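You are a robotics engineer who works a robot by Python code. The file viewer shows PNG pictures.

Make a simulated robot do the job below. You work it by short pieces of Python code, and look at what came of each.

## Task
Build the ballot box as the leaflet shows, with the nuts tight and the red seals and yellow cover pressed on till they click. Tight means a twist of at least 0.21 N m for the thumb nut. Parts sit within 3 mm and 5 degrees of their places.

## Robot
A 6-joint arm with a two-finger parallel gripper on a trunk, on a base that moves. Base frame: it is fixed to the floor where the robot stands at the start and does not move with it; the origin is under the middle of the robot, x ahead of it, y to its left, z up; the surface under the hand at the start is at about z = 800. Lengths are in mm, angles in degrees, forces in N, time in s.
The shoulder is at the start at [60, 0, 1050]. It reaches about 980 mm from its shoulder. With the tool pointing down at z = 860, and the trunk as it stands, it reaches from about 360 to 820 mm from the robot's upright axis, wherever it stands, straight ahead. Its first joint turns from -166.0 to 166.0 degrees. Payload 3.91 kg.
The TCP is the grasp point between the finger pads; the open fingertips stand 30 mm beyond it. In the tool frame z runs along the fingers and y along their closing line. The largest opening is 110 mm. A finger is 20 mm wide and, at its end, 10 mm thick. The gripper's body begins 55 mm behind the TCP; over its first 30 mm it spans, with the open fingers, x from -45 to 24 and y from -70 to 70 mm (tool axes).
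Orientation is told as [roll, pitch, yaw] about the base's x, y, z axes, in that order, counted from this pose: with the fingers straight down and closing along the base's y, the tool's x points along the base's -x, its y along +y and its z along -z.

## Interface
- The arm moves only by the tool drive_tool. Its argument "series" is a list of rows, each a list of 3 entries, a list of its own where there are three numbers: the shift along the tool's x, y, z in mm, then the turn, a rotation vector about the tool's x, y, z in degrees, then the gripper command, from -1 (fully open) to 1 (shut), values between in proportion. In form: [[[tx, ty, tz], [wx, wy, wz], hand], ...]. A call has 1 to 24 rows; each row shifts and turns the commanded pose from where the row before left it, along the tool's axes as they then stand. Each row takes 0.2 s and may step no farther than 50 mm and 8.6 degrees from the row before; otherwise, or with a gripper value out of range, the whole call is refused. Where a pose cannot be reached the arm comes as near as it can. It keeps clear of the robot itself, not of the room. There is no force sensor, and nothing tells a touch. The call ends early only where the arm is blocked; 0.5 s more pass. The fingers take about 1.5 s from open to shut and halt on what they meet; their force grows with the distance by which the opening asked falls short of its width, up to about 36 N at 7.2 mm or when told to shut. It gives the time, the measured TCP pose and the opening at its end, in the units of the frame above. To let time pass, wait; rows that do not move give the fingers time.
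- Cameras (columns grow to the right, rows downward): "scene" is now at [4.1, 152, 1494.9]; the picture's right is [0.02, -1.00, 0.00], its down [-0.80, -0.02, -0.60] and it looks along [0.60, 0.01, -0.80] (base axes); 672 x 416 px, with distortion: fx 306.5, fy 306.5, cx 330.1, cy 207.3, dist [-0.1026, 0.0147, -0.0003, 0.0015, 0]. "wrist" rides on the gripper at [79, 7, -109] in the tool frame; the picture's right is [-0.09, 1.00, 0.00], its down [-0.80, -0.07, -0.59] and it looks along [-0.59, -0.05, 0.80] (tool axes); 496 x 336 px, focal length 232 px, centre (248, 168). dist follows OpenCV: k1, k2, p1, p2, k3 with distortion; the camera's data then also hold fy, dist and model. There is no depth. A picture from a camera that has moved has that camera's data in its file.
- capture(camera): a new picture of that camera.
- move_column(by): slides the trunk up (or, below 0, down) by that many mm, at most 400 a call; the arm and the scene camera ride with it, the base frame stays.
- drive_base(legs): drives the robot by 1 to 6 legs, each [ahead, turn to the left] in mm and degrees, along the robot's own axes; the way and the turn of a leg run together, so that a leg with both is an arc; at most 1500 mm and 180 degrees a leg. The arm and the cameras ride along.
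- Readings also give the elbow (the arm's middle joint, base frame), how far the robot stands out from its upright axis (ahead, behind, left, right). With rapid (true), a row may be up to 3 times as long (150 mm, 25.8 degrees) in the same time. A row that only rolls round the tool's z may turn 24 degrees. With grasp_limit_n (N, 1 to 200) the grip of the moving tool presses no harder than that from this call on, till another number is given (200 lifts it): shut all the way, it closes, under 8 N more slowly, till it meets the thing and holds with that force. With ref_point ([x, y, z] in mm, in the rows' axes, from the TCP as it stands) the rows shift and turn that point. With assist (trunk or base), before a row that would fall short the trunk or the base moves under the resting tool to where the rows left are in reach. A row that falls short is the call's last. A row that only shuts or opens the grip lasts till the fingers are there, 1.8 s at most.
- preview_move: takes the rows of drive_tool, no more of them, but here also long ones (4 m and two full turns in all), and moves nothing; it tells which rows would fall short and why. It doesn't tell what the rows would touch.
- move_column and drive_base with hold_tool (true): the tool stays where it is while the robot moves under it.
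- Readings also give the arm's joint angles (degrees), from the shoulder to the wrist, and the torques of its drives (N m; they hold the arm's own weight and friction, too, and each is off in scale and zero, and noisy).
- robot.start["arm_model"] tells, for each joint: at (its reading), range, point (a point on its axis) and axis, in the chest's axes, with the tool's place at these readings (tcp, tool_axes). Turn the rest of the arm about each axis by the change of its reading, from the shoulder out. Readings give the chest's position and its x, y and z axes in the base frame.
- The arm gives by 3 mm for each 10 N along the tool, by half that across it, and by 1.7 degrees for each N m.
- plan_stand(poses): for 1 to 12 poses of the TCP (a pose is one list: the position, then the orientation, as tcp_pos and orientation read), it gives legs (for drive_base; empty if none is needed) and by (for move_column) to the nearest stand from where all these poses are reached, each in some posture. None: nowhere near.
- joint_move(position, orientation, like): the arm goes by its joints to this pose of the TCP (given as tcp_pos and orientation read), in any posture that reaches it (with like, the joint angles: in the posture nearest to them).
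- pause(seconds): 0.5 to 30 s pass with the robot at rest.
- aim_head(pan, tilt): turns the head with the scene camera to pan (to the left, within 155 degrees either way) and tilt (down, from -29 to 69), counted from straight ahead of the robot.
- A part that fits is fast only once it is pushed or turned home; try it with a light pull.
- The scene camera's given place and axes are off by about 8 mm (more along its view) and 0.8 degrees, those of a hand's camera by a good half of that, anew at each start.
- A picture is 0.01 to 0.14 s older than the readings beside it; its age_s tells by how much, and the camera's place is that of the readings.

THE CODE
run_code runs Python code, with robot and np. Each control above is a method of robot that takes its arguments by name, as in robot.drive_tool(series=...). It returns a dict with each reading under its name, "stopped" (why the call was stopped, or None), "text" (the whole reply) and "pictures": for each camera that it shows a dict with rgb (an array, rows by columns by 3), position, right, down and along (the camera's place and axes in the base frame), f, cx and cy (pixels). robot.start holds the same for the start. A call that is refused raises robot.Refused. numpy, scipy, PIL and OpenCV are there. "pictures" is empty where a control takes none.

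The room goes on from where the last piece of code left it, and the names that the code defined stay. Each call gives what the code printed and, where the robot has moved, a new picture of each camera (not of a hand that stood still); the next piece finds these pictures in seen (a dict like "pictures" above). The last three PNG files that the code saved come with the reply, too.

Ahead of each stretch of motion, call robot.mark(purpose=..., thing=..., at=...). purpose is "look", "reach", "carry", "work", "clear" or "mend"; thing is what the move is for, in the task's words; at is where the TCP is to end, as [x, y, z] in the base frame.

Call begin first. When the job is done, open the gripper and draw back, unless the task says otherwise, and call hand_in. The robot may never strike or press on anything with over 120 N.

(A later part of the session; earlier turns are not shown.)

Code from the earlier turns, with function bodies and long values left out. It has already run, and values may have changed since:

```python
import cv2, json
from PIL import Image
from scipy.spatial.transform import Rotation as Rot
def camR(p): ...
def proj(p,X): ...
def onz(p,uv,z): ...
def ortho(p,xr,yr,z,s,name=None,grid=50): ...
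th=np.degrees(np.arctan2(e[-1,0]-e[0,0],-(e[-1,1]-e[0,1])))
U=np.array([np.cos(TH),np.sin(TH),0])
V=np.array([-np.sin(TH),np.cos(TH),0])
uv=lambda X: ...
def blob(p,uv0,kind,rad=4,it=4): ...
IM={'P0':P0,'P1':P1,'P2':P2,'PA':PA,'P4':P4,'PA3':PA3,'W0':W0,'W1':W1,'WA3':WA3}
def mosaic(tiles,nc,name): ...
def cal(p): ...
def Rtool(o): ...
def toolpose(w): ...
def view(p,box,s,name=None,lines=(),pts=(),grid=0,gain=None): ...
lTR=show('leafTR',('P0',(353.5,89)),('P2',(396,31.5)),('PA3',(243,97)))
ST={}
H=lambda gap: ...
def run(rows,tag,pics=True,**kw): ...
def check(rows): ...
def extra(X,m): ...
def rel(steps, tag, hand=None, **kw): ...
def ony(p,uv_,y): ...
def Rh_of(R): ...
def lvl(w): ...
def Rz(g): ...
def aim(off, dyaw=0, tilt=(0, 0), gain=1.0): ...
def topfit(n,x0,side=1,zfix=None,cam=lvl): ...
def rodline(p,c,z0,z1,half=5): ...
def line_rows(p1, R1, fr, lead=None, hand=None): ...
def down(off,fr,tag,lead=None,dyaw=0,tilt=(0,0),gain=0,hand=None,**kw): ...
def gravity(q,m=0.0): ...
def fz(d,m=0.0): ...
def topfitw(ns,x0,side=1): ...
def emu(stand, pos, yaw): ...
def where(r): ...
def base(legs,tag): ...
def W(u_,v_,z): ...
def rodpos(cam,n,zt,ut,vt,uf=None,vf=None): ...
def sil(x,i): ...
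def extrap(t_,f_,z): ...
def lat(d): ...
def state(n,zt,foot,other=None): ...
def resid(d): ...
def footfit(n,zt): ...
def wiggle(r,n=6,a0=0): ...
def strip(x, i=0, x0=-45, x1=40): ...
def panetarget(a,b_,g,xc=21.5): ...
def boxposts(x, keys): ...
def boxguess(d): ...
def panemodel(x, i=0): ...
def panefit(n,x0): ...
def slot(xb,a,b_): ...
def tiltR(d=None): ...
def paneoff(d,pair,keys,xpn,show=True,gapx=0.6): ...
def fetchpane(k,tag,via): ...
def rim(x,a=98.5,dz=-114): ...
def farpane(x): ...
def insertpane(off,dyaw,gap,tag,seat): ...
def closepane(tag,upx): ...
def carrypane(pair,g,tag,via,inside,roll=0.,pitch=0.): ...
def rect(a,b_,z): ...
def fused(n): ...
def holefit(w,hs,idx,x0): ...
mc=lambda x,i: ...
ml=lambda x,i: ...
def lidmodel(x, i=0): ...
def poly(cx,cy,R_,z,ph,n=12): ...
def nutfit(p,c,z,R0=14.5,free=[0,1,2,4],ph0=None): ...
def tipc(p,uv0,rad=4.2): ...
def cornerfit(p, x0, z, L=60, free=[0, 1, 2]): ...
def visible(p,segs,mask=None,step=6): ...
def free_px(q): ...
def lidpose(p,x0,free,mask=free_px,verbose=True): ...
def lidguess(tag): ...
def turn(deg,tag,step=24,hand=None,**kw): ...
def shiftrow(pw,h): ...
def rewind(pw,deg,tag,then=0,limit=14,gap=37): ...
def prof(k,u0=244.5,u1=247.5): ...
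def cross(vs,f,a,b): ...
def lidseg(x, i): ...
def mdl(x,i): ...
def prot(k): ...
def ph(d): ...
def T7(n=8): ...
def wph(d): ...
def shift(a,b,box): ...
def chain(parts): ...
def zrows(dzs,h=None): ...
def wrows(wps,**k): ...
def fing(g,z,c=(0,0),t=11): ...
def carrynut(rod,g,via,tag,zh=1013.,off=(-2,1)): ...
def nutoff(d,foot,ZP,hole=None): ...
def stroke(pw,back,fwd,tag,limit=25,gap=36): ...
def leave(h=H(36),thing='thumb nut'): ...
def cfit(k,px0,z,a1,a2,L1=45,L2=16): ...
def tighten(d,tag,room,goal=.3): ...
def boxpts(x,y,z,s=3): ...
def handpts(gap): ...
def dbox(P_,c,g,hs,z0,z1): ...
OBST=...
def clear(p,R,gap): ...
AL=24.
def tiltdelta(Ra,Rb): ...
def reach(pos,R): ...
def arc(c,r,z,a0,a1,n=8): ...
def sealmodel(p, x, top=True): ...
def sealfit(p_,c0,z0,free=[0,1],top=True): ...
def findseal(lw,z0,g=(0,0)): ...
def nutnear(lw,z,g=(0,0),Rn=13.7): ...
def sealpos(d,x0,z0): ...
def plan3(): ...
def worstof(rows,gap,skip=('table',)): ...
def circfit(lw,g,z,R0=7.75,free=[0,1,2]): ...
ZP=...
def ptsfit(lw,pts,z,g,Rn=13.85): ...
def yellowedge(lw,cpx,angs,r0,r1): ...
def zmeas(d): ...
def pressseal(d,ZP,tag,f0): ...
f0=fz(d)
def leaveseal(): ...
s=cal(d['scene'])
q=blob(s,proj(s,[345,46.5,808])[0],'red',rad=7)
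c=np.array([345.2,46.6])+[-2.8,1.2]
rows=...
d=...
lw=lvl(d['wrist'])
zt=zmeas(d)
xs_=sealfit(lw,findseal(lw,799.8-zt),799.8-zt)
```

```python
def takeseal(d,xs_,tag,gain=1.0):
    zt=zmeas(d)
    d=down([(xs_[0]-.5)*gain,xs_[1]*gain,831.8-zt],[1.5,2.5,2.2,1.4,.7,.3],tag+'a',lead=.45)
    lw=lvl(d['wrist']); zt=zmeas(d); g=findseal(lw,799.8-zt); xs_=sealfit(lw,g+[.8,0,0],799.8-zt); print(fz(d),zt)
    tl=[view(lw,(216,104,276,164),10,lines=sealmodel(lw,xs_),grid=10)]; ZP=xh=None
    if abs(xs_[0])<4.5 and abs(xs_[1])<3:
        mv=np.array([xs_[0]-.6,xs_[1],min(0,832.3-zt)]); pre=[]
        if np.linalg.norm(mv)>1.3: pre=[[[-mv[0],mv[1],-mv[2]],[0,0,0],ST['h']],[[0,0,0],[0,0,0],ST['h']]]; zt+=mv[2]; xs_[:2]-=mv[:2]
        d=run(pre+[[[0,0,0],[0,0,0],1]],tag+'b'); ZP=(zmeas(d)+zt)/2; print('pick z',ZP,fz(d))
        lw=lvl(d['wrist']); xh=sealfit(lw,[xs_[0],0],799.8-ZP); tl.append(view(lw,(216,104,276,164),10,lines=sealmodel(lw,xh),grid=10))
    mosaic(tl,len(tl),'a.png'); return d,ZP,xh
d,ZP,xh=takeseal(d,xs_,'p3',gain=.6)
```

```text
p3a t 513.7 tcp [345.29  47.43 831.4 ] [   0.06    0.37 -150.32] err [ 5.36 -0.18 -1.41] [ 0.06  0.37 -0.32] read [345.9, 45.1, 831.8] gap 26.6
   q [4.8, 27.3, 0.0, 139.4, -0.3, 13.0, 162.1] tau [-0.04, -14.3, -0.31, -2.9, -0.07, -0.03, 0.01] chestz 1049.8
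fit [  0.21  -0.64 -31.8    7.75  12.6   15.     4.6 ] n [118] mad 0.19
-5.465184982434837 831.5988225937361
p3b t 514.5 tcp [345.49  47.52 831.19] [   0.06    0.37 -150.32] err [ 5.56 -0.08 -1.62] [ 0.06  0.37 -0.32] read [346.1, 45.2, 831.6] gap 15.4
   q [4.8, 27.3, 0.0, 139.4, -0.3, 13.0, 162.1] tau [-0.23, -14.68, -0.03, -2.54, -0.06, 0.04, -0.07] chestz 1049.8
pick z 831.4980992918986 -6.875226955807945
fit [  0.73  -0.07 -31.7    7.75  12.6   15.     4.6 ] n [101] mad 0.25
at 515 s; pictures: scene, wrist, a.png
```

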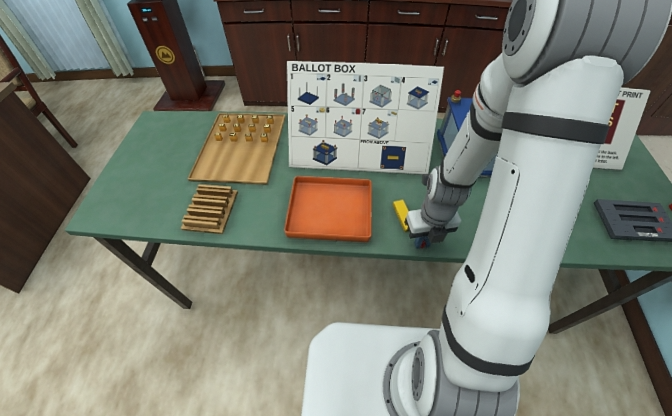

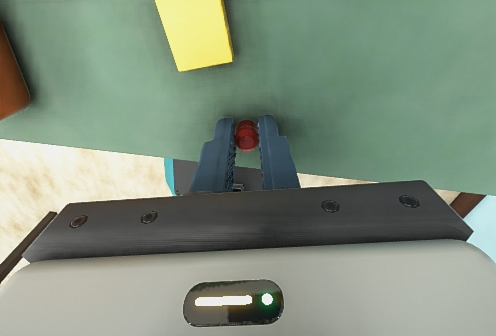

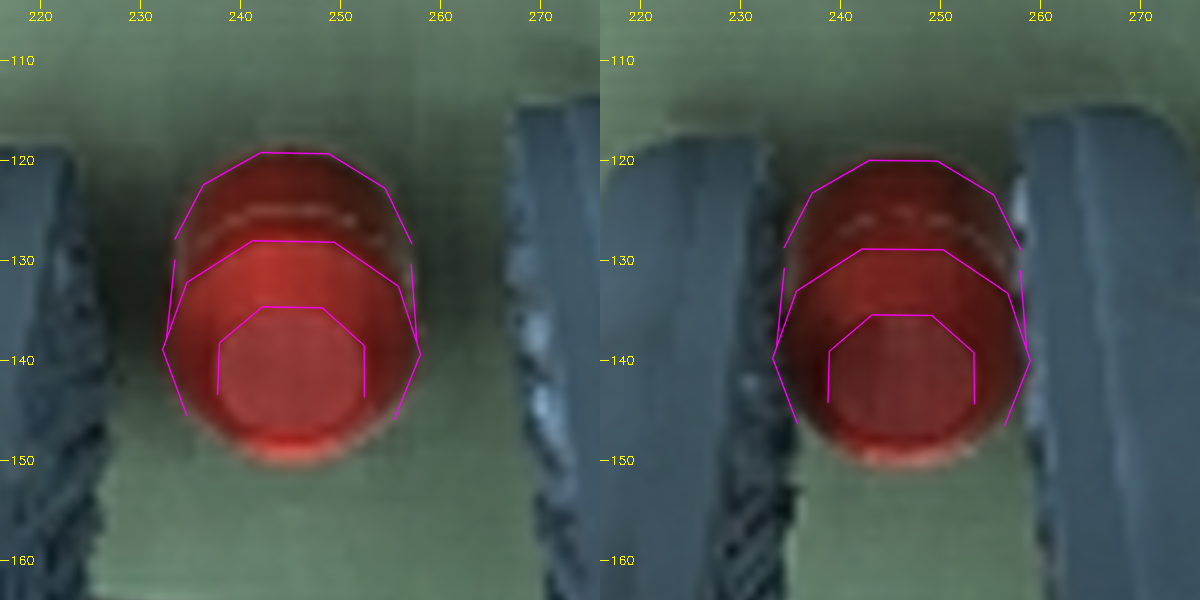

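```python
robot.mark(purpose='carry',thing='red seal',at=[624,7,995])
p=ST['p'].copy(); t=np.r_[np.array([624,6.6])+[-4.2,1.5],ZP+172.6+8]
rows=chain([zrows([4,12]),wrows([(p+[10,0,75],-150),((540,15,1052),-150),(t+[0,0,44],-150),(t+[0,0,20],-150)],v=42,blend=40),zrows([-9,-6,-3.5,-1.5])])
print(len(rows),worstof(rows,15))
if check(rows): d=run(rows,'p4')
lw=lvl(d['wrist']); zt=zmeas(d); xh=sealfit(lw,xh,799.8-ZP)
xn,S_=nutnear(lw,955.6-zt)
view(lw,(216,84,276,160),12,'a.png',lines=sealmodel(lw,xh)+S_,grid=5)
```

```text
17 [99, 99, 99, 99, 99, 99, 99, 99, 99, 99, 99, 99, 99, 20.1, 14.1, 10.6, 9.1]
p4 t 518.4 tcp [ 624.24    5.86 1012.92] [   0.07    0.43 -150.24] err [ 4.44 -2.24  0.82] [ 0.07  0.43 -0.24] read [624.6, 5.7, 1011.7] gap 15.4
   q [13.8, 35.8, 0.0, 81.2, 0.0, 62.6, 152.8] tau [0.55, -23.11, 0.0, -7.36, -0.05, -0.07, -0.1] chestz 1049.8
fit [  0.34  -0.03 -31.7    7.75  12.6   15.     4.6 ] n [111] mad 0.28
nut [ 0.99 -1.31  2.67 13.7 ] 0.11 43
at 518 s; pictures: scene, wrist, a.png
```

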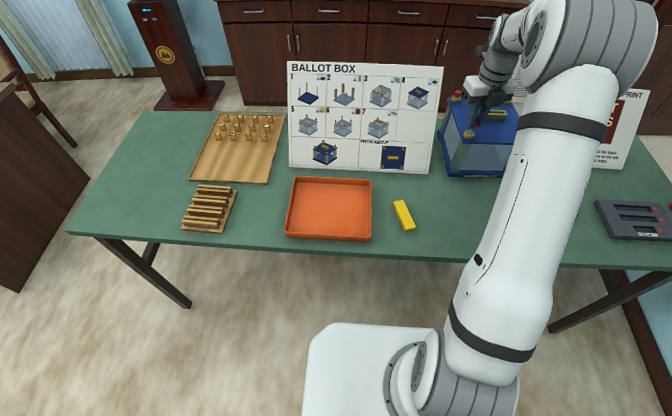

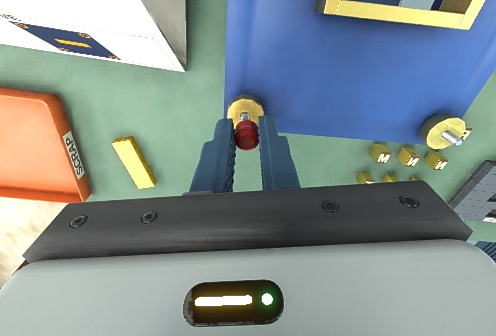

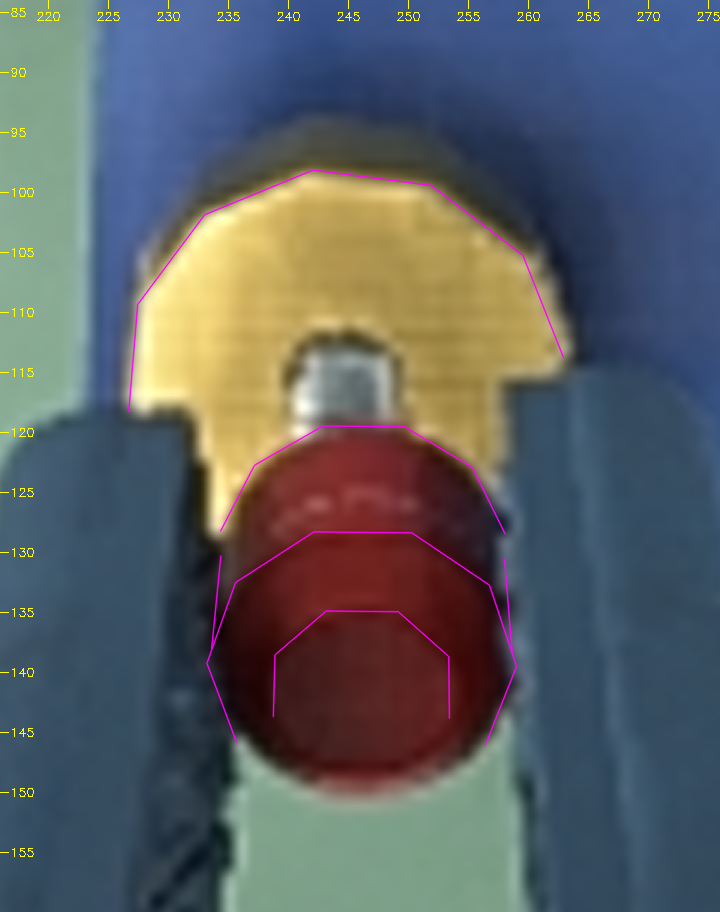

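```python
f0=fz(d)
d=down([1.1,-1.3,ZP+172.6-4.5-zt],[2,3,3,2.5,2,1],'p5',lead=.3); print('fz',fz(d)-f0,lat(d),zmeas(d))
if fz(d)-f0<4.5 and zmeas(d)<ZP+172.6-2.5: d=pressseal(d,ZP,'p6',f0)
else: view(d['wrist'],(216,94,276,160),13,'a.png',grid=5)
```

```text
p5 t 519.8 tcp [ 623.7     7.28 1000.21] [   0.08    0.58 -150.23] err [ 5.5  -1.4   0.82] [ 0.08  0.58 -0.23] read [624.5, 5.5, 999.4] gap 15.4
   q [13.8, 36.4, 0.0, 82.4, 0.0, 60.7, 152.8] tau [1.02, -22.69, -0.14, -6.5, -0.2, 0.4, -0.02] chestz 1049.8
fz 0.7983396822906398 (np.float64(1.8), 1.3) 999.8064428776756
p6a t 521.0 tcp [623.58   8.01 994.52] [   0.19    0.85 -150.2 ] err [ 5.38 -0.67 10.64] [ 0.19  0.85 -0.2 ] read [624.3, 7.9, 995.0] gap 15.4
   q [13.7, 36.9, 0.0, 82.4, 0.1, 59.9, 152.7] tau [2.41, -9.96, 0.27, -0.12, -0.6, 0.18, -0.12] chestz 1051.2
pressed: load 23.6 z 994.8 seat expected 994.8
p6b t 521.8 tcp [624.05   8.31 994.21] [  -0.07    0.52 -150.26] err [ 5.85 -0.37 -2.94] [-0.07  0.52 -0.26] read [624.5, 8.0, 995.0] gap 15.3
   q [13.7, 36.7, 0.0, 82.5, 0.1, 60.4, 152.8] tau [0.87, -26.33, 0.14, -8.12, -0.2, 0.63, -0.01] chestz 1050.6
pulled: load -5.6 z 994.6 free would be 997.6
at 522 s; pictures: scene, wrist, a.png
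```

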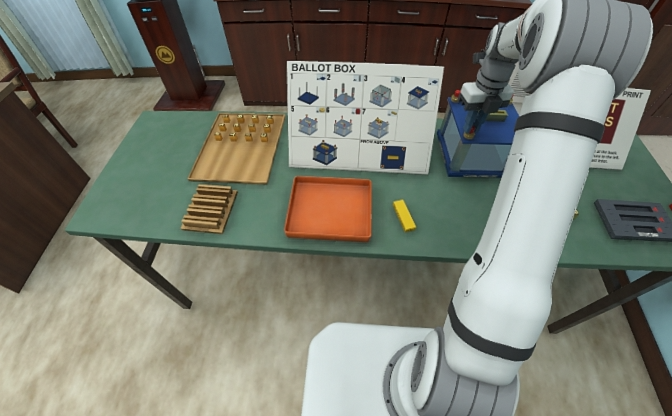

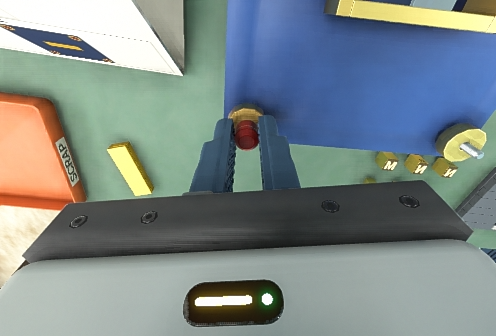

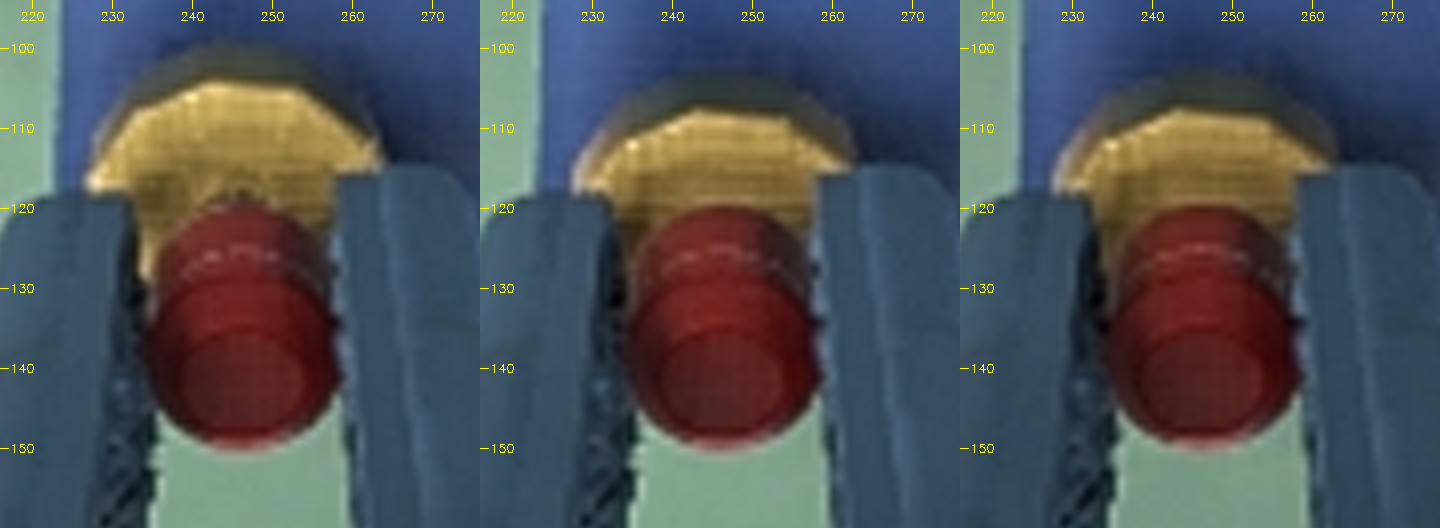

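```python
def floormap(p,ur,vr,z,s):
    us=np.arange(ur[1],ur[0],-1/s); vs=np.arange(vr[1],vr[0],-1/s); Vv,Uu=np.meshgrid(vs,us)
    P_=Uu.ravel()[:,None]*U+Vv.ravel()[:,None]*V+[0,0,z]
    c=(P_-p['position'])@camR(p).T; ok=(c[:,2]>50)&(np.hypot(c[:,0],c[:,1])<1.75*c[:,2])
    q=proj(p,P_).astype(np.float32); q[~ok]=-10
    im=np.ascontiguousarray(cv2.remap(p['rgb'],q[:,0].reshape(Uu.shape),q[:,1].reshape(Uu.shape),cv2.INTER_LINEAR))
    px_=lambda u_,v_:(int((vr[1]-v_)*s),int((ur[1]-u_)*s))
    for u_ in range(int(np.ceil(ur[0]/500)*500),ur[1],500):
        for v_ in range(int(np.ceil(vr[0]/500)*500),vr[1],500):
            cv2.drawMarker(im,px_(u_,v_),(255,255,0),cv2.MARKER_CROSS,8,1); cv2.putText(im,'%d,%d'%(u_,v_),(px_(u_,v_)[0]+3,px_(u_,v_)[1]-3),0,.33,(255,255,0),1)
    cv2.rectangle(im,px_(305,955),px_(860,-930),(255,0,255),1)
    return im
for k in('P0','P1','P2','P4','B0s','B1s','B2s','c2s','d2s','p6bs'):
    p_=IM[k]; print(k,uv(p_['position']),round(np.degrees(np.arctan2(p_['along'][1],p_['along'][0]))-th),round(np.degrees(np.arcsin(-p_['along'][2]))))
mosaic([floormap(cal(IM[k]),(-900,2300),(-1200,2500),0,.2) for k in('p6bs','P0','B0s','P4')],2,'a.png')
print(robot.plan_stand(poses=[[758.5,331.5,832,0,0,-160],[677,-144,1000,0,0,-160],[411,110,835,0,0,-145],[725.5,-42,1000,0,0,-70]]))
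```

```text
P0 (47, 144) -15 53
P1 (194, -378) -67 53
P2 (213, -273) 32 69
P4 (165, -226) 86 60
B0s (-130, -70) 82 55
B1s (54, 112) -10 55
B2s (55, 132) 5 55
c2s (55, 132) 5 55
d2s (55, 132) 5 55
p6bs (-51, 133) 5 55
{'stopped': None, 'text': 'legs: [[0.0, -11.3], [382.4, 0.0], [0.0, 11.3]]\nby: -300.0', 'legs': [[0.0, -11.3], [382.4, 0.0], [0.0, 11.3]], 'by': -300.0, 'pictures': {}}
at 522 s; pictures: scene, wrist, a.png
```

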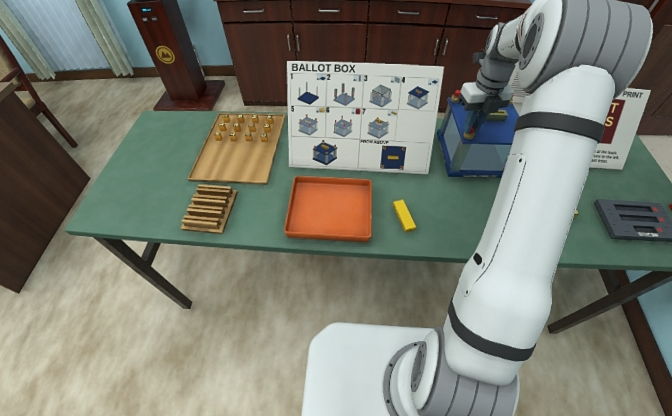

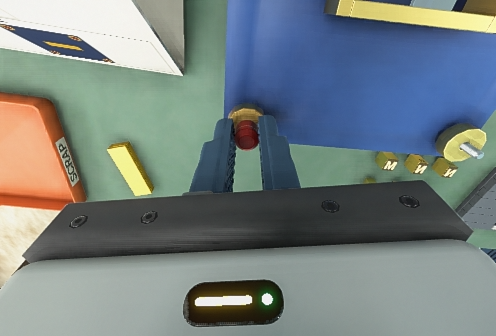

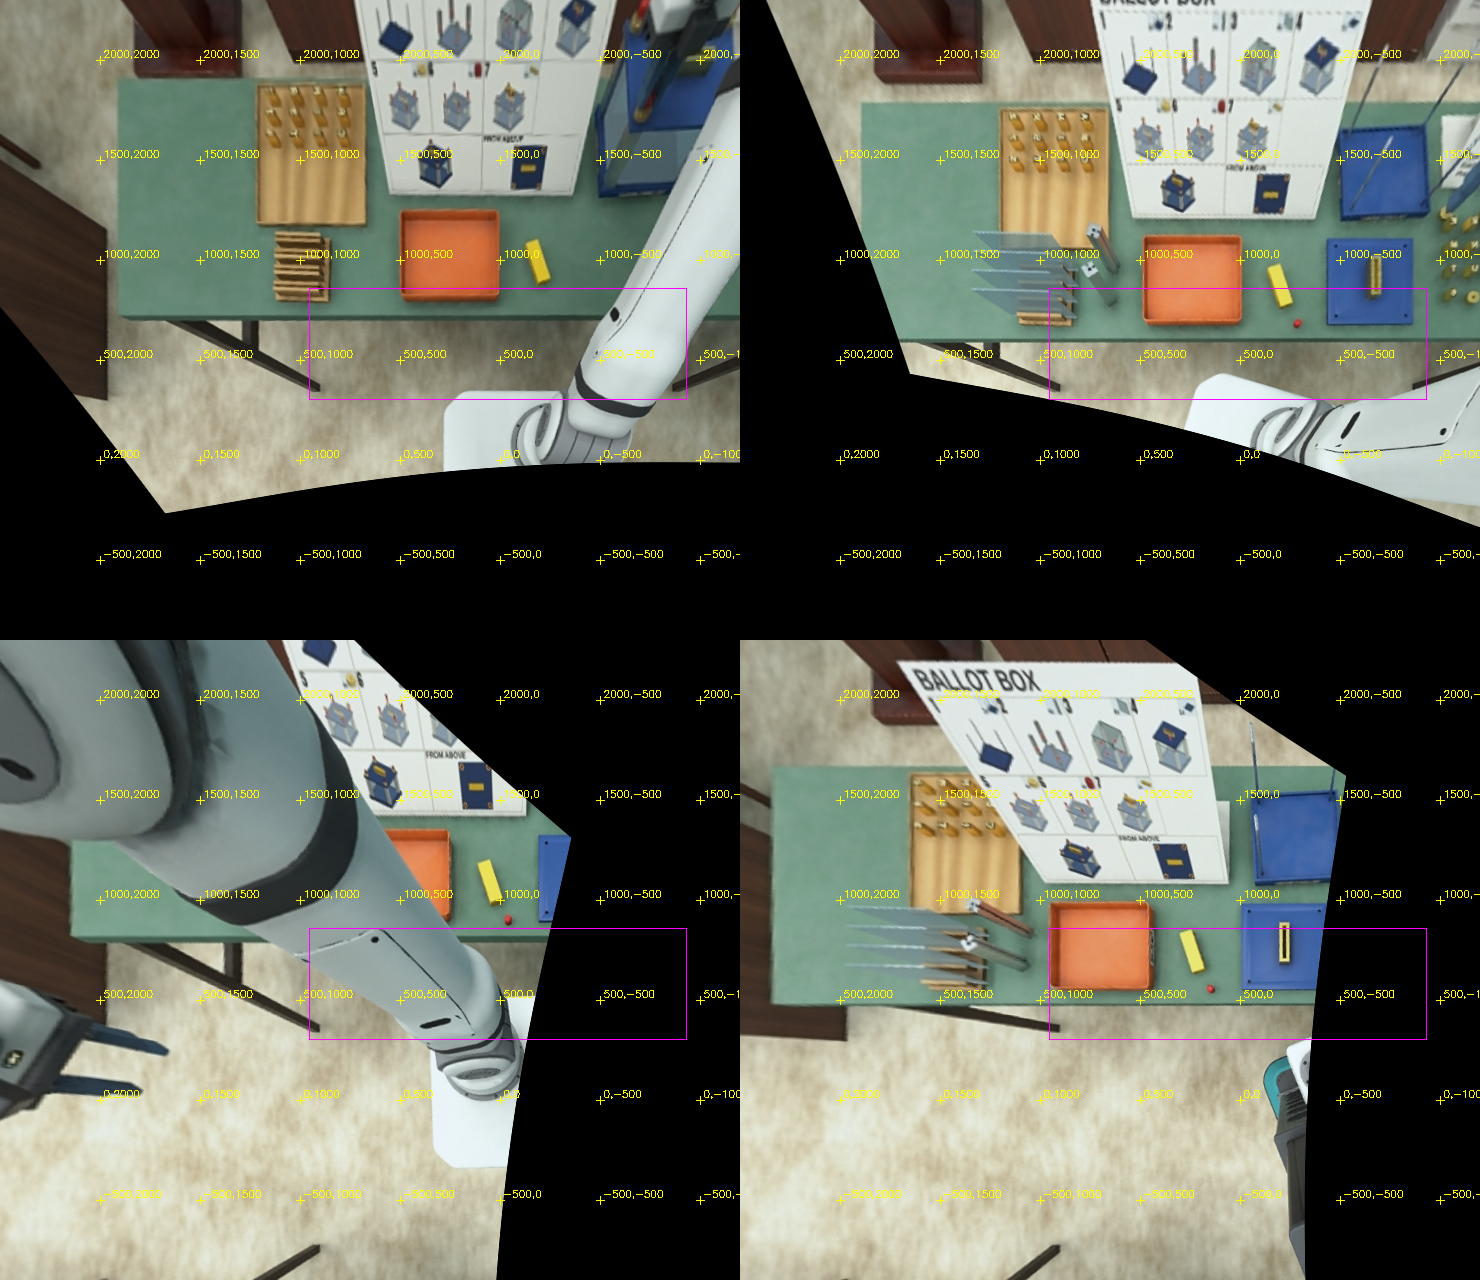

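```python
OBST['NL']=((624,6.6),0,(13,13),945,980)
rows=chain([leaveseal(),zrows([12]),wrows([(ST['p']+[-3,0,75],-146),(W(350,-30,1130),16.3,np.array([0,0,162.3]))],v=42,blend=30)])
print(len(rows),worstof(rows,27))
if check(rows):
    d=run(rows,'q0'); print(d['r']['stands out'],where(d['r']))
    robot.mark(purpose='reach',thing='red seal',at=[758,331,832])
    d=base([[0,90],[1000,0],[707,-90]],'q1'); print(d['r']['t'])
```

```text
26 [-4.9, -4.9, -3.4, 17.1, 99, 99, 99, 99, 99, 99, 99, 99, 99, 99, 99, 99, 99, 99, 99, 99, 99, 99, 99, 99, 99, 99]
q0 t 528.2 tcp [ 351.66   70.46 1128.96] [-0.13 -0.24 16.16] err [ 7.72 -0.95 -1.04] [-0.13 -0.24 -0.14] read [350.7, 70.0, 1129.5] gap 26.7
   q [1.1, -6.0, 0.0, 120.1, -0.1, 65.6, -0.8] tau [0.32, -7.44, 0.0, -7.4, 0.06, 0.03, -0.02] chestz 1049.3
[455.0, 260.0, 263.0, 263.0] (-52.97600891112449, -24.671288572923366, -0.256526874427351)
q1 None [ 343.5 1446.8    0.6] tcp [ 308.5 1598.9 1130.6] cmd [ 301.1 1600.4 1130. ] [-0.18 -0.13 16.76] [ 0.   -0.   17.13]
543.1
at 543 s; pictures: scene, wrist
```

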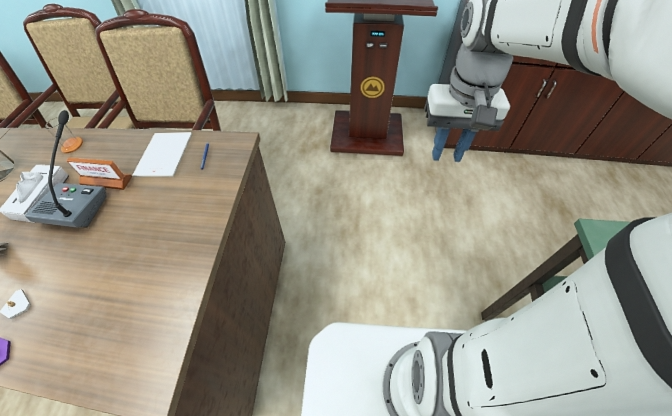

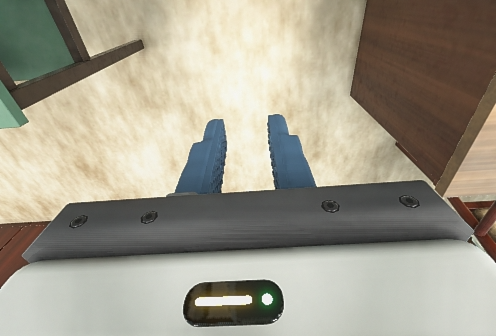

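```python
d=base([[600,0],[707,-90.6],[850,0]],'q2'); print(d['r']['t'])
Image.fromarray(floormap(cal(d['scene']),(600,2200),(-1200,600),0,.45)).save('a.png')
```

```text
q2 None [1408.8  140.1  -88.8] tcp [1427.2  145.4 1129.4] cmd [1429.7  152.6 1130. ] [ -0.21  -0.12 -72.58] [  0.    -0.   -72.27]
557.3
at 557 s; pictures: scene, wrist, a.png
```

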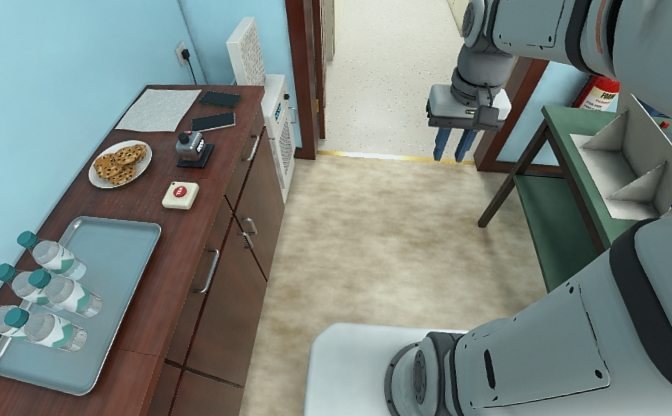

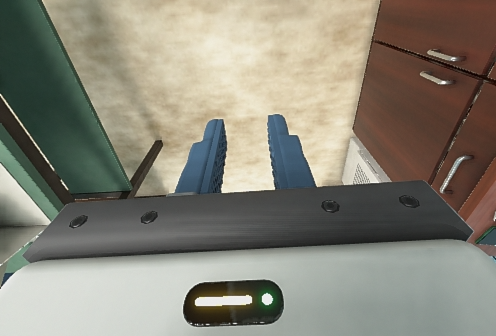

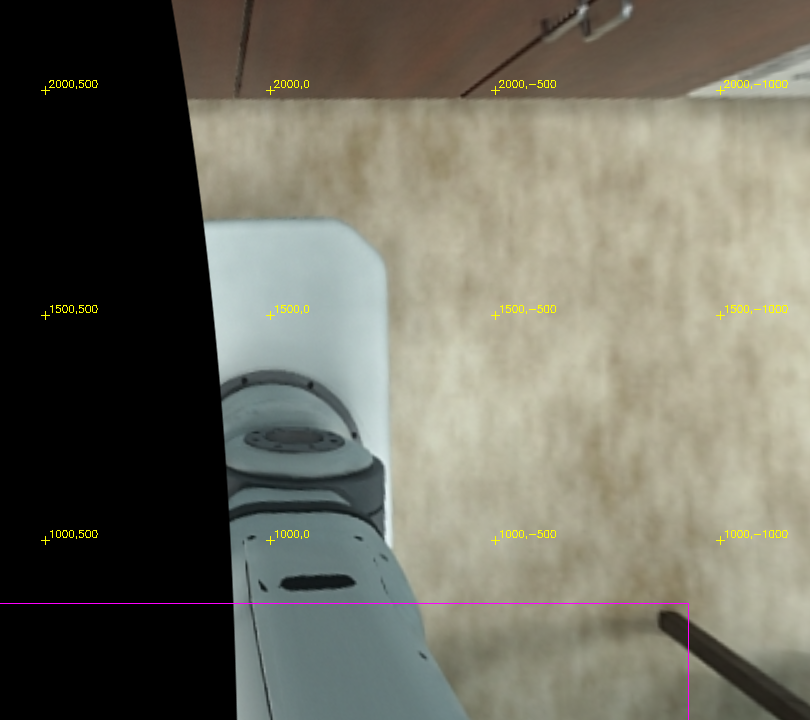

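```python
d=base([[70,0],[425,-91.2]],'q3'); print(d['r']['t'],d['r']['stands out'])
s=cal(d['scene'])
view(s,(200,100,672,330),3,'a.png',pts=[[758.5,331.5,808],[411,110,815],[677.1,-144.1,972],[828.2,-90.8,978],[774.6,59.6,978],[624,6.6,978],lTR])
```

```text
q3 None [1144.4 -232.4 -179. ] tcp [ 769.9  -10.8 1131.7] cmd [ 777.9  -13.7 1130. ] [  -0.22   -0.11 -162.79] [   0.     -0.   -162.47]
562.6 [455.0, 260.0, 263.0, 263.0]
at 563 s; pictures: scene, wrist, a.png
```

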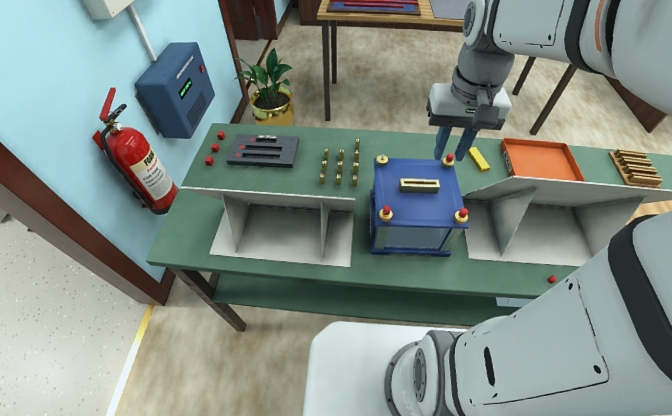

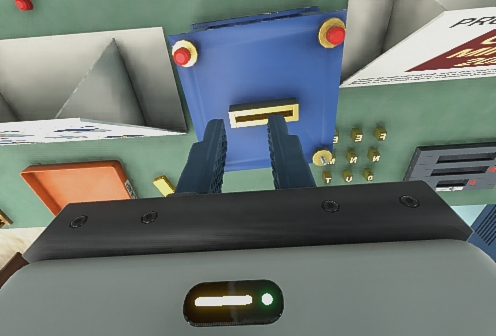

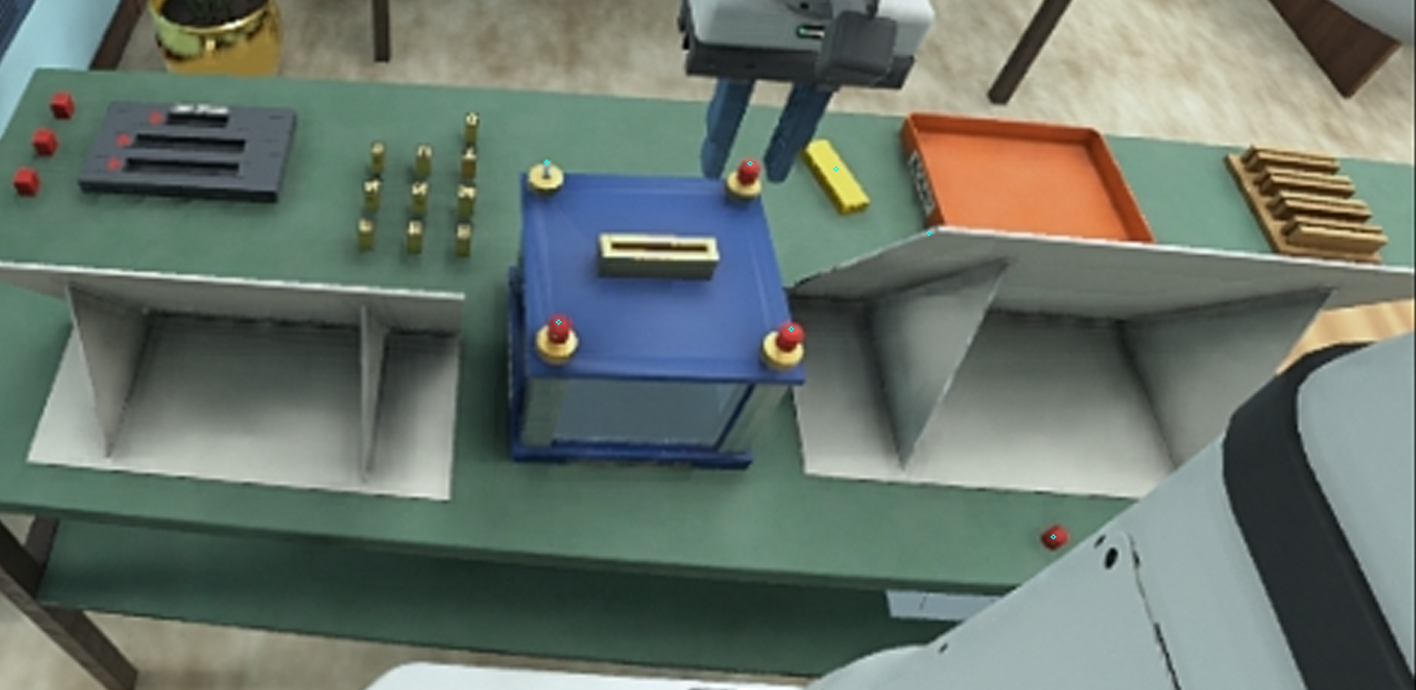

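```python
from scipy.spatial import cKDTree
s=cal(d['scene'])
for nm,q in(('base rear right',(468.5,257.5)),('fin1 foot',(501,256)),('fin2 foot',(592,257))): print(nm,uv(onz(s,q,801)[0]))
pts=[W(585+155*t,v_,800+262*t) for t in np.linspace(0,1,60) for v_ in np.arange(-98,325,5)]
for vf in(-14,238):
    for t in np.linspace(0,1,40):
        for a in np.linspace(0,1,25): pts.append(W((585+120*t)*(1-a)+(775-70*t)*a,vf,800+205*t))
LEAF=cKDTree(np.array(pts))
def leafclear(p,R,gap):
    Rh_=R@np.diag([-1.,1,-1]); Q=np.vstack(list(handpts(gap).values()))@Rh_.T+p
    return round(min(LEAF.query(Q)[0].min(),LEAF.query(p+Rh_[:,2]*205)[0]-78),0)
def worst2(rows,gap,off=(0,0,0)):
    P_,R_=ST['p'].copy(),ST['R'].copy(); out=[]
    for t_,w_,h in rows:
        P_=P_+R_@np.array(t_,float); R_=R_@Rot.from_rotvec(np.radians(w_)).as_matrix()
        out.append(int(min([v[0] for k,v in clear(P_+off,R_,gap).items() if k not in('table','leaf','sign')]+[leafclear(P_+off,R_,gap),99])))
    return out
s4=np.array([758.5,331.5]); G4s=77.; R4s=Rtool([0,AL,G4s]); up=-R4s[:,2]; fw=Rz(G4s)@[1,0,0]
T4s=np.r_[s4,805.6]-3*fw+30*up; OFF=np.array([-7,2.5,0]); C4s=T4s-OFF
rows=chain([wrows([(W(835,-60,1135),Rtool([0,8,140])),(C4s+[0,0,270],R4s),(C4s+[0,0,55],R4s)],v=42,blend=45),zrows([-7,-3])])
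w2=worst2(rows,27,OFF); print(len(rows),w2)
if check(rows) and min(w2)>20:
    robot.mark(purpose='reach',thing='red seal',at=[float(a) for a in T4s])
    d=run(rows,'r0')
    lw=lvl(d['wrist']); zt=zmeas(d); xs_=circfit(lw,findseal(lw,799.8-zt,(-9.2,0)),812.4-zt)
    view(lw,(196,80,296,180),8,'a.png',lines=arc(xs_[:2],xs_[2],812.4-zt,0,360,24),grid=10)
```

```text
base rear right (775, -95)
fin1 foot (764, -10)
fin2 foot (750, 240)
23 [99, 82, 67, 64, 66, 63, 68, 72, 73, 71, 69, 67, 65, 62, 58, 52, 51, 42, 46, 46, 50, 50, 49]
r0 t 567.5 tcp [758.51 339.78 877.49] [ 0.2  24.01 76.78] err [-9.06  1.82 -0.52] [ 0.2   0.01 -0.22] read [759.7, 338.5, 878.1] gap 26.7
   q [63.3, 32.7, 0.0, 117.1, 28.2, 47.0, 35.2] tau [0.06, -17.69, 0.16, -4.31, 0.2, 0.34, -0.07] chestz 1048.7
fit [-6.18  0.52  7.91] n [60] mad 0.1
at 568 s; pictures: scene, wrist, a.png
```

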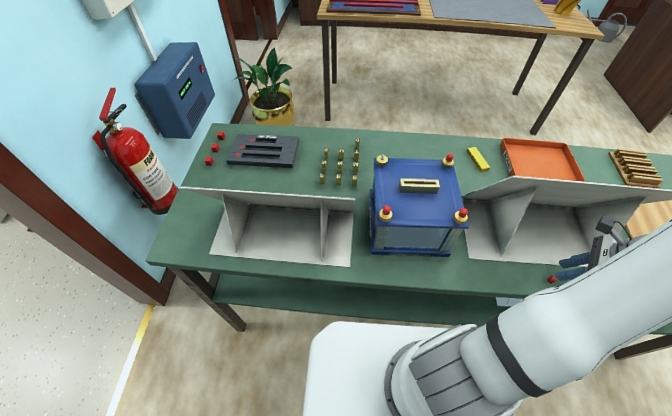

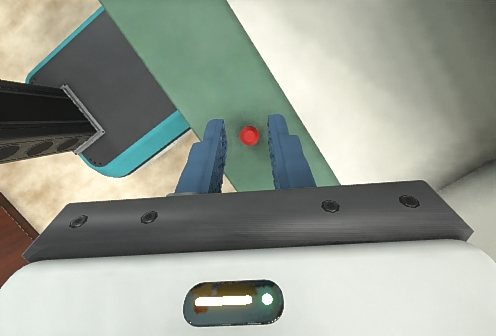

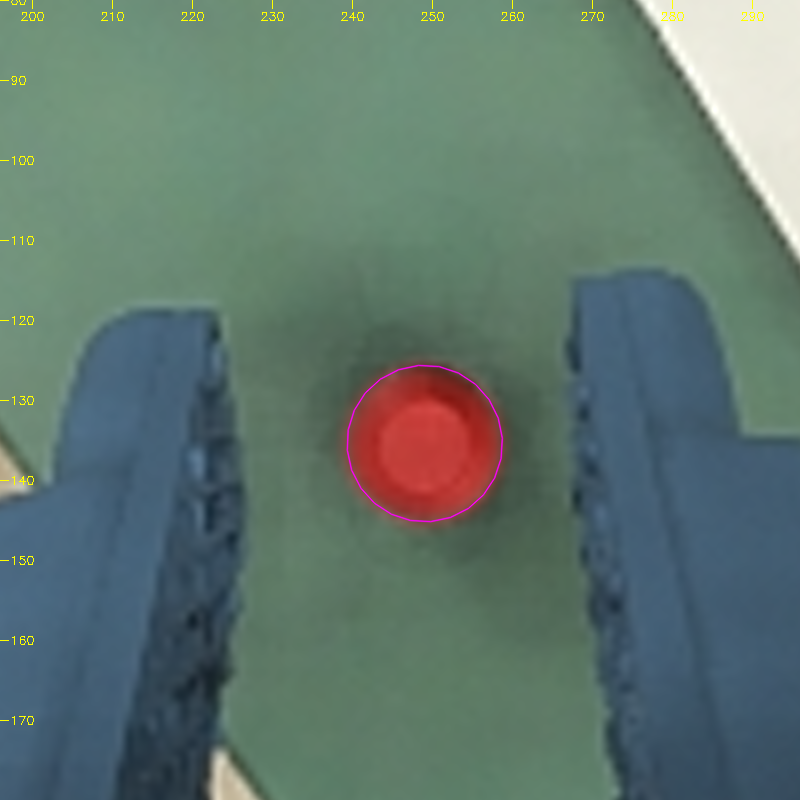

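```python
d=down([xs_[0]+9.2,xs_[1],833.2-zt],[1.5,2.5,2.3,1.5,.9,.4,.2],'r1',lead=.45)
lw=lvl(d['wrist']); zt=zmeas(d); xs_=circfit(lw,findseal(lw,799.8-zt,(-9.2,0)),812.4-zt); print(fz(d),zt)
a0=view(lw,(206,100,286,170),8,lines=arc(xs_[:2],xs_[2],812.4-zt,0,360,24),grid=10)
if abs(xs_[0]+9.2)<3.5 and abs(xs_[1])<3.5:
    mv=np.array([xs_[0]+9.2,xs_[1],min(0,833.4-zt)]); pre=[]
    if np.linalg.norm(mv)>1.3: pre=[[(ST['R'].T@Rz(G4s)@mv).round(3).tolist(),[0,0,0],ST['h']],[[0,0,0],[0,0,0],ST['h']]]; zt+=mv[2]
    d=run(pre+[[[0,0,0],[0,0,0],1]],'r2'); ZP=(zmeas(d)+zt)/2; print('pick z',ZP,fz(d))
    lw=lvl(d['wrist']); xh=circfit(lw,findseal(lw,799.8-ZP,(-9.2,0)),812.4-ZP)
mosaic([a0,view(lw,(206,100,286,170),8,lines=arc(xh[:2],xh[2],812.4-ZP,0,360,24),grid=10)],2,'a.png')
# rods as this stand sees them
w3=fused('q3'); print('NR from q3',nutfit(w3,(677.1,-144.1),955.6,R0=13.8,free=[0,1,4]))
```

```text
r1 t 569.2 tcp [758.4  343.41 833.82] [ 0.13 24.16 76.69] err [-9.35  2.38  0.41] [ 0.13  0.16 -0.31] read [758.4, 342.1, 833.7] gap 26.7
   q [63.5, 38.4, 0.0, 116.4, 30.6, 42.7, 31.5] tau [0.1, -19.24, -0.2, -4.5, 0.07, 0.39, 0.05] chestz 1048.7
fit [-9.96 -0.46  7.85] n [79] mad 0.15
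-1.5302550217332598 833.7615943182395
r2 t 570.0 tcp [758.96 342.93 835.29] [ 0.16 24.21 76.84] err [-8.8   1.91  1.88] [ 0.16  0.21 -0.16] read [759.7, 342.7, 835.6] gap 14.6
   q [63.5, 38.4, 0.0, 116.4, 30.5, 42.8, 31.6] tau [0.12, -19.14, 0.1, -3.87, 0.16, 0.44, -0.05] chestz 1048.7
pick z 834.604394369325 -1.2846994218870142
fit [-9.73  0.08  7.83] n [68] mad 0.19
nut [ 677.55 -142.63   13.8   955.6    14.08] mad 0.27 n 33
NR from q3 [ 677.55364056 -142.62516023   13.8         955.6          14.08037325]
at 570 s; pictures: scene, wrist, a.png
```

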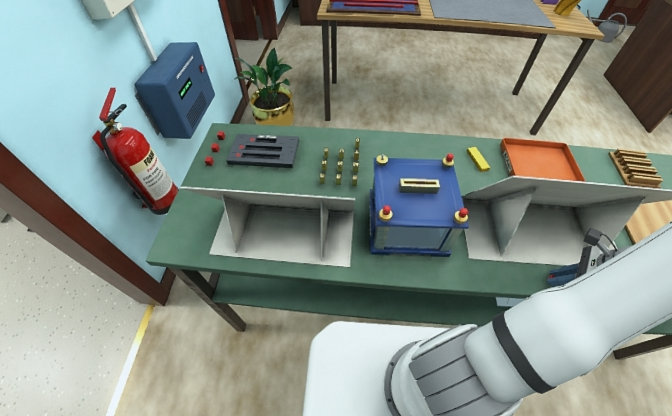

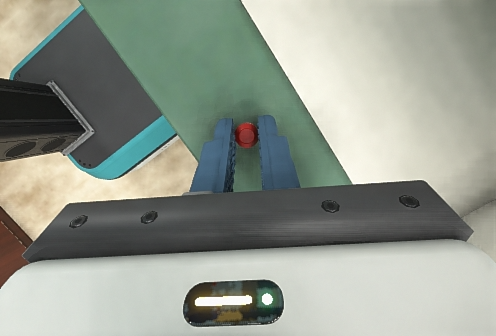

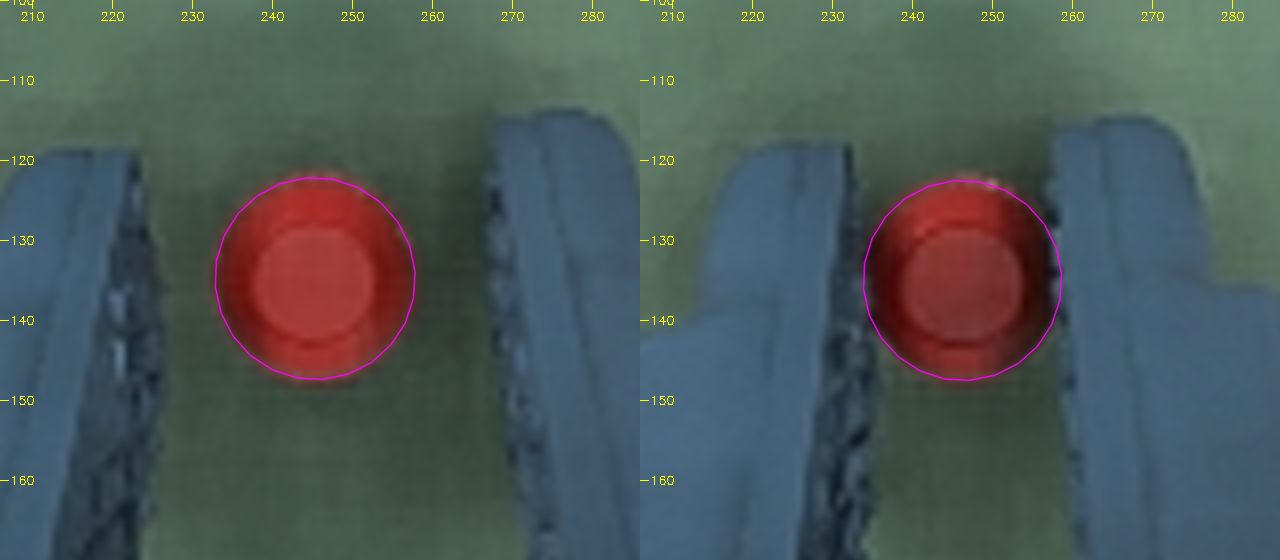

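```python
OFF=np.array([-8.2,2.6,0]); rod=np.array([677.2,-143.6])
t=np.r_[rod,ZP+172.6+7.5]-Rz(G4s)@[xh[0],xh[1],0]-OFF
robot.mark(purpose='carry',thing='red seal',at=[679,-135,998])
p=ST['p'].copy()
rows=chain([zrows([4,12]),wrows([(p+[3,-3,120],R4s),(W(838,-30,1062)-OFF,R4s),(W(800,-235,1068)-OFF,R4s),(t+[0,0,48],R4s),(t+[0,0,20],R4s)],v=42,blend=50),zrows([-9,-6,-3.5,-1.5])])
w2=worst2(rows,15,OFF); print(len(rows),w2)
if check(rows) and min(w2[:-5])>20: d=run(rows,'r3')
lw=lvl(d['wrist']); zt=zmeas(d); xh=circfit(lw,xh,812.4-ZP)
view(lw,(216,100,276,166),13,'a.png',lines=arc(xh[:2],xh[2],812.4-ZP,0,360,24),grid=5)
```

```text
24 [55, 52, 50, 46, 49, 48, 47, 58, 67, 61, 55, 64, 68, 83, 99, 99, 99, 99, 99, 99, 21, 15, 11, 10]
r3 t 575.3 tcp [ 677.66 -135.3  1016.44] [ 0.17 24.12 76.67] err [-10.     1.44   1.73] [ 0.17  0.12 -0.33] read [678.1, -135.8, 1016.0] gap 14.6
   q [-1.5, 14.2, 0.0, 118.9, 33.6, 38.2, 97.3] tau [0.75, -14.16, 0.25, -6.84, 0.14, 0.04, -0.05] chestz 1048.7
fit [-9.66  0.11  7.75] n [70] mad 0.14
at 575 s; pictures: scene, wrist, a.png
```

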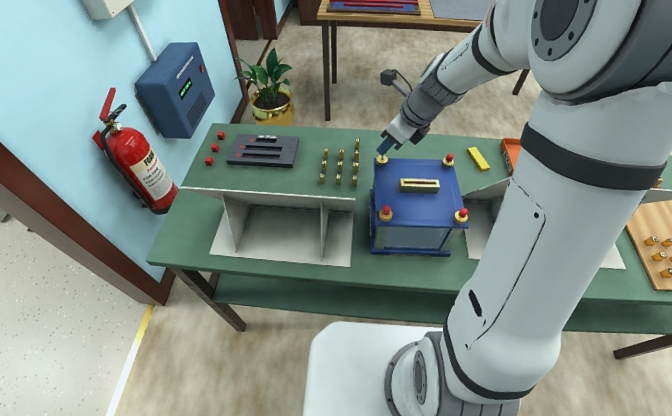

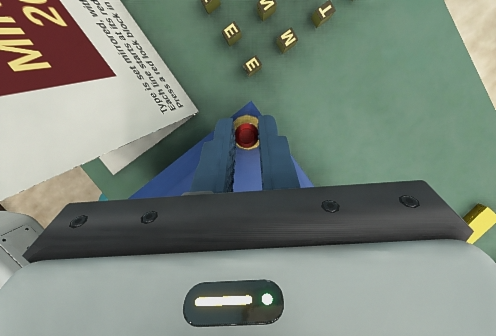

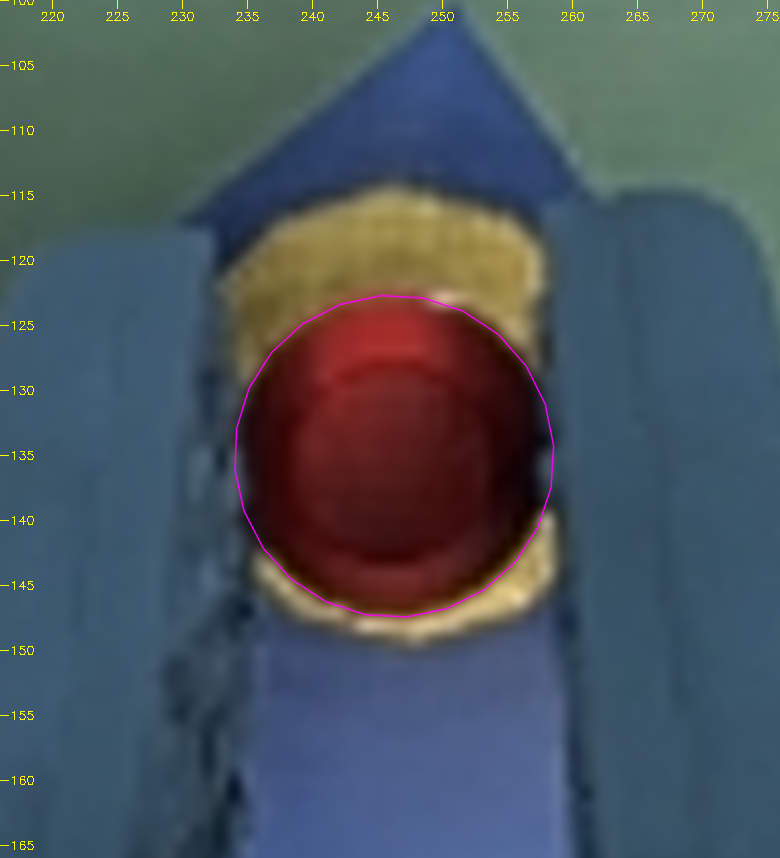

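```python
E_=np.vstack([yellowedge(lw,(247,132),np.arange(-42,34,6),14,22),yellowedge(lw,(247,132),np.arange(146,218,6),16,21)])
xn,res_=ptsfit(lw,E_,955.6-zt,(-10,0),Rn=13.7); print(xn.round(2),res_.round(2))
off=xn[:2]-xh[:2]; print('offset',off.round(2))
view(lw,(222,106,272,156),12,'b.png',lines=poly(xn[0],xn[1],13.7,955.6-zt,xn[2]),pts=E_)
f0=fz(d)
if np.linalg.norm(off)<3 and np.std(res_)<.35:
    d=down([off[0],off[1],ZP+172.6-4.5-zt],[2,3,3,2.5,2,1],'r4',lead=.3); print('fz',fz(d)-f0,lat(d),zmeas(d))
    if fz(d)-f0<5.5 and zmeas(d)<ZP+172.6-2.5: d=pressseal(d,ZP,'r5',f0)
    else: view(d['wrist'],(216,100,276,166),13,'a.png',grid=5)
```

```text
[-9.42 -0.95 28.94] [ 0.2   0.1   0.27  0.01  0.21 -0.11  0.1   0.17 -0.15 -0.01  0.07 -0.3
  0.01  0.23  0.19  0.04  0.22  0.01  0.13 -0.27 -0.03  0.23 -0.22 -0.02
  0.03]
offset [ 0.25 -1.06]
r4 t 576.9 tcp [ 679.16 -135.38 1002.75] [ 0.12 24.11 76.69] err [-9.6   1.36  1.56] [ 0.12  0.11 -0.31] read [678.8, -136.7, 1002.2] gap 14.6
   q [-1.5, 15.5, 0.0, 119.8, 35.1, 36.5, 95.4] tau [0.39, -14.18, 0.67, -6.28, 0.2, 0.04, -0.02] chestz 1048.7
fz 0.48864980050082996 (np.float64(1.1), 0.1) 1002.4751345069648
r5a t 578.1 tcp [ 680.01 -134.15  996.65] [ 0.51 24.86 76.95] err [-8.74  2.58 10.54] [ 0.51  0.86 -0.05] read [679.3, -135.1, 995.7] gap 14.6
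   q [-1.3, 16.1, 0.0, 120.4, 37.2, 35.4, 92.9] tau [1.77, -2.85, -0.3, 0.7, -1.07, -0.39, 0.04] chestz 1051.4
pressed: load 31.6 z 996.2 seat expected 997.9
r5b t 578.9 tcp [ 678.66 -134.39  996.63] [ 0.09 24.16 76.74] err [-10.09   2.35  -1.06] [ 0.09  0.16 -0.26] read [679.0, -135.3, 995.5] gap 14.6
   q [-1.4, 15.9, 0.0, 120.1, 35.9, 36.0, 94.3] tau [1.03, -17.11, -0.03, -7.9, 0.08, -0.24, 0.03] chestz 1049.6
pulled: load -7.3 z 996.1 free would be 999.0
at 579 s; pictures: scene, wrist, b.png, a.png
```

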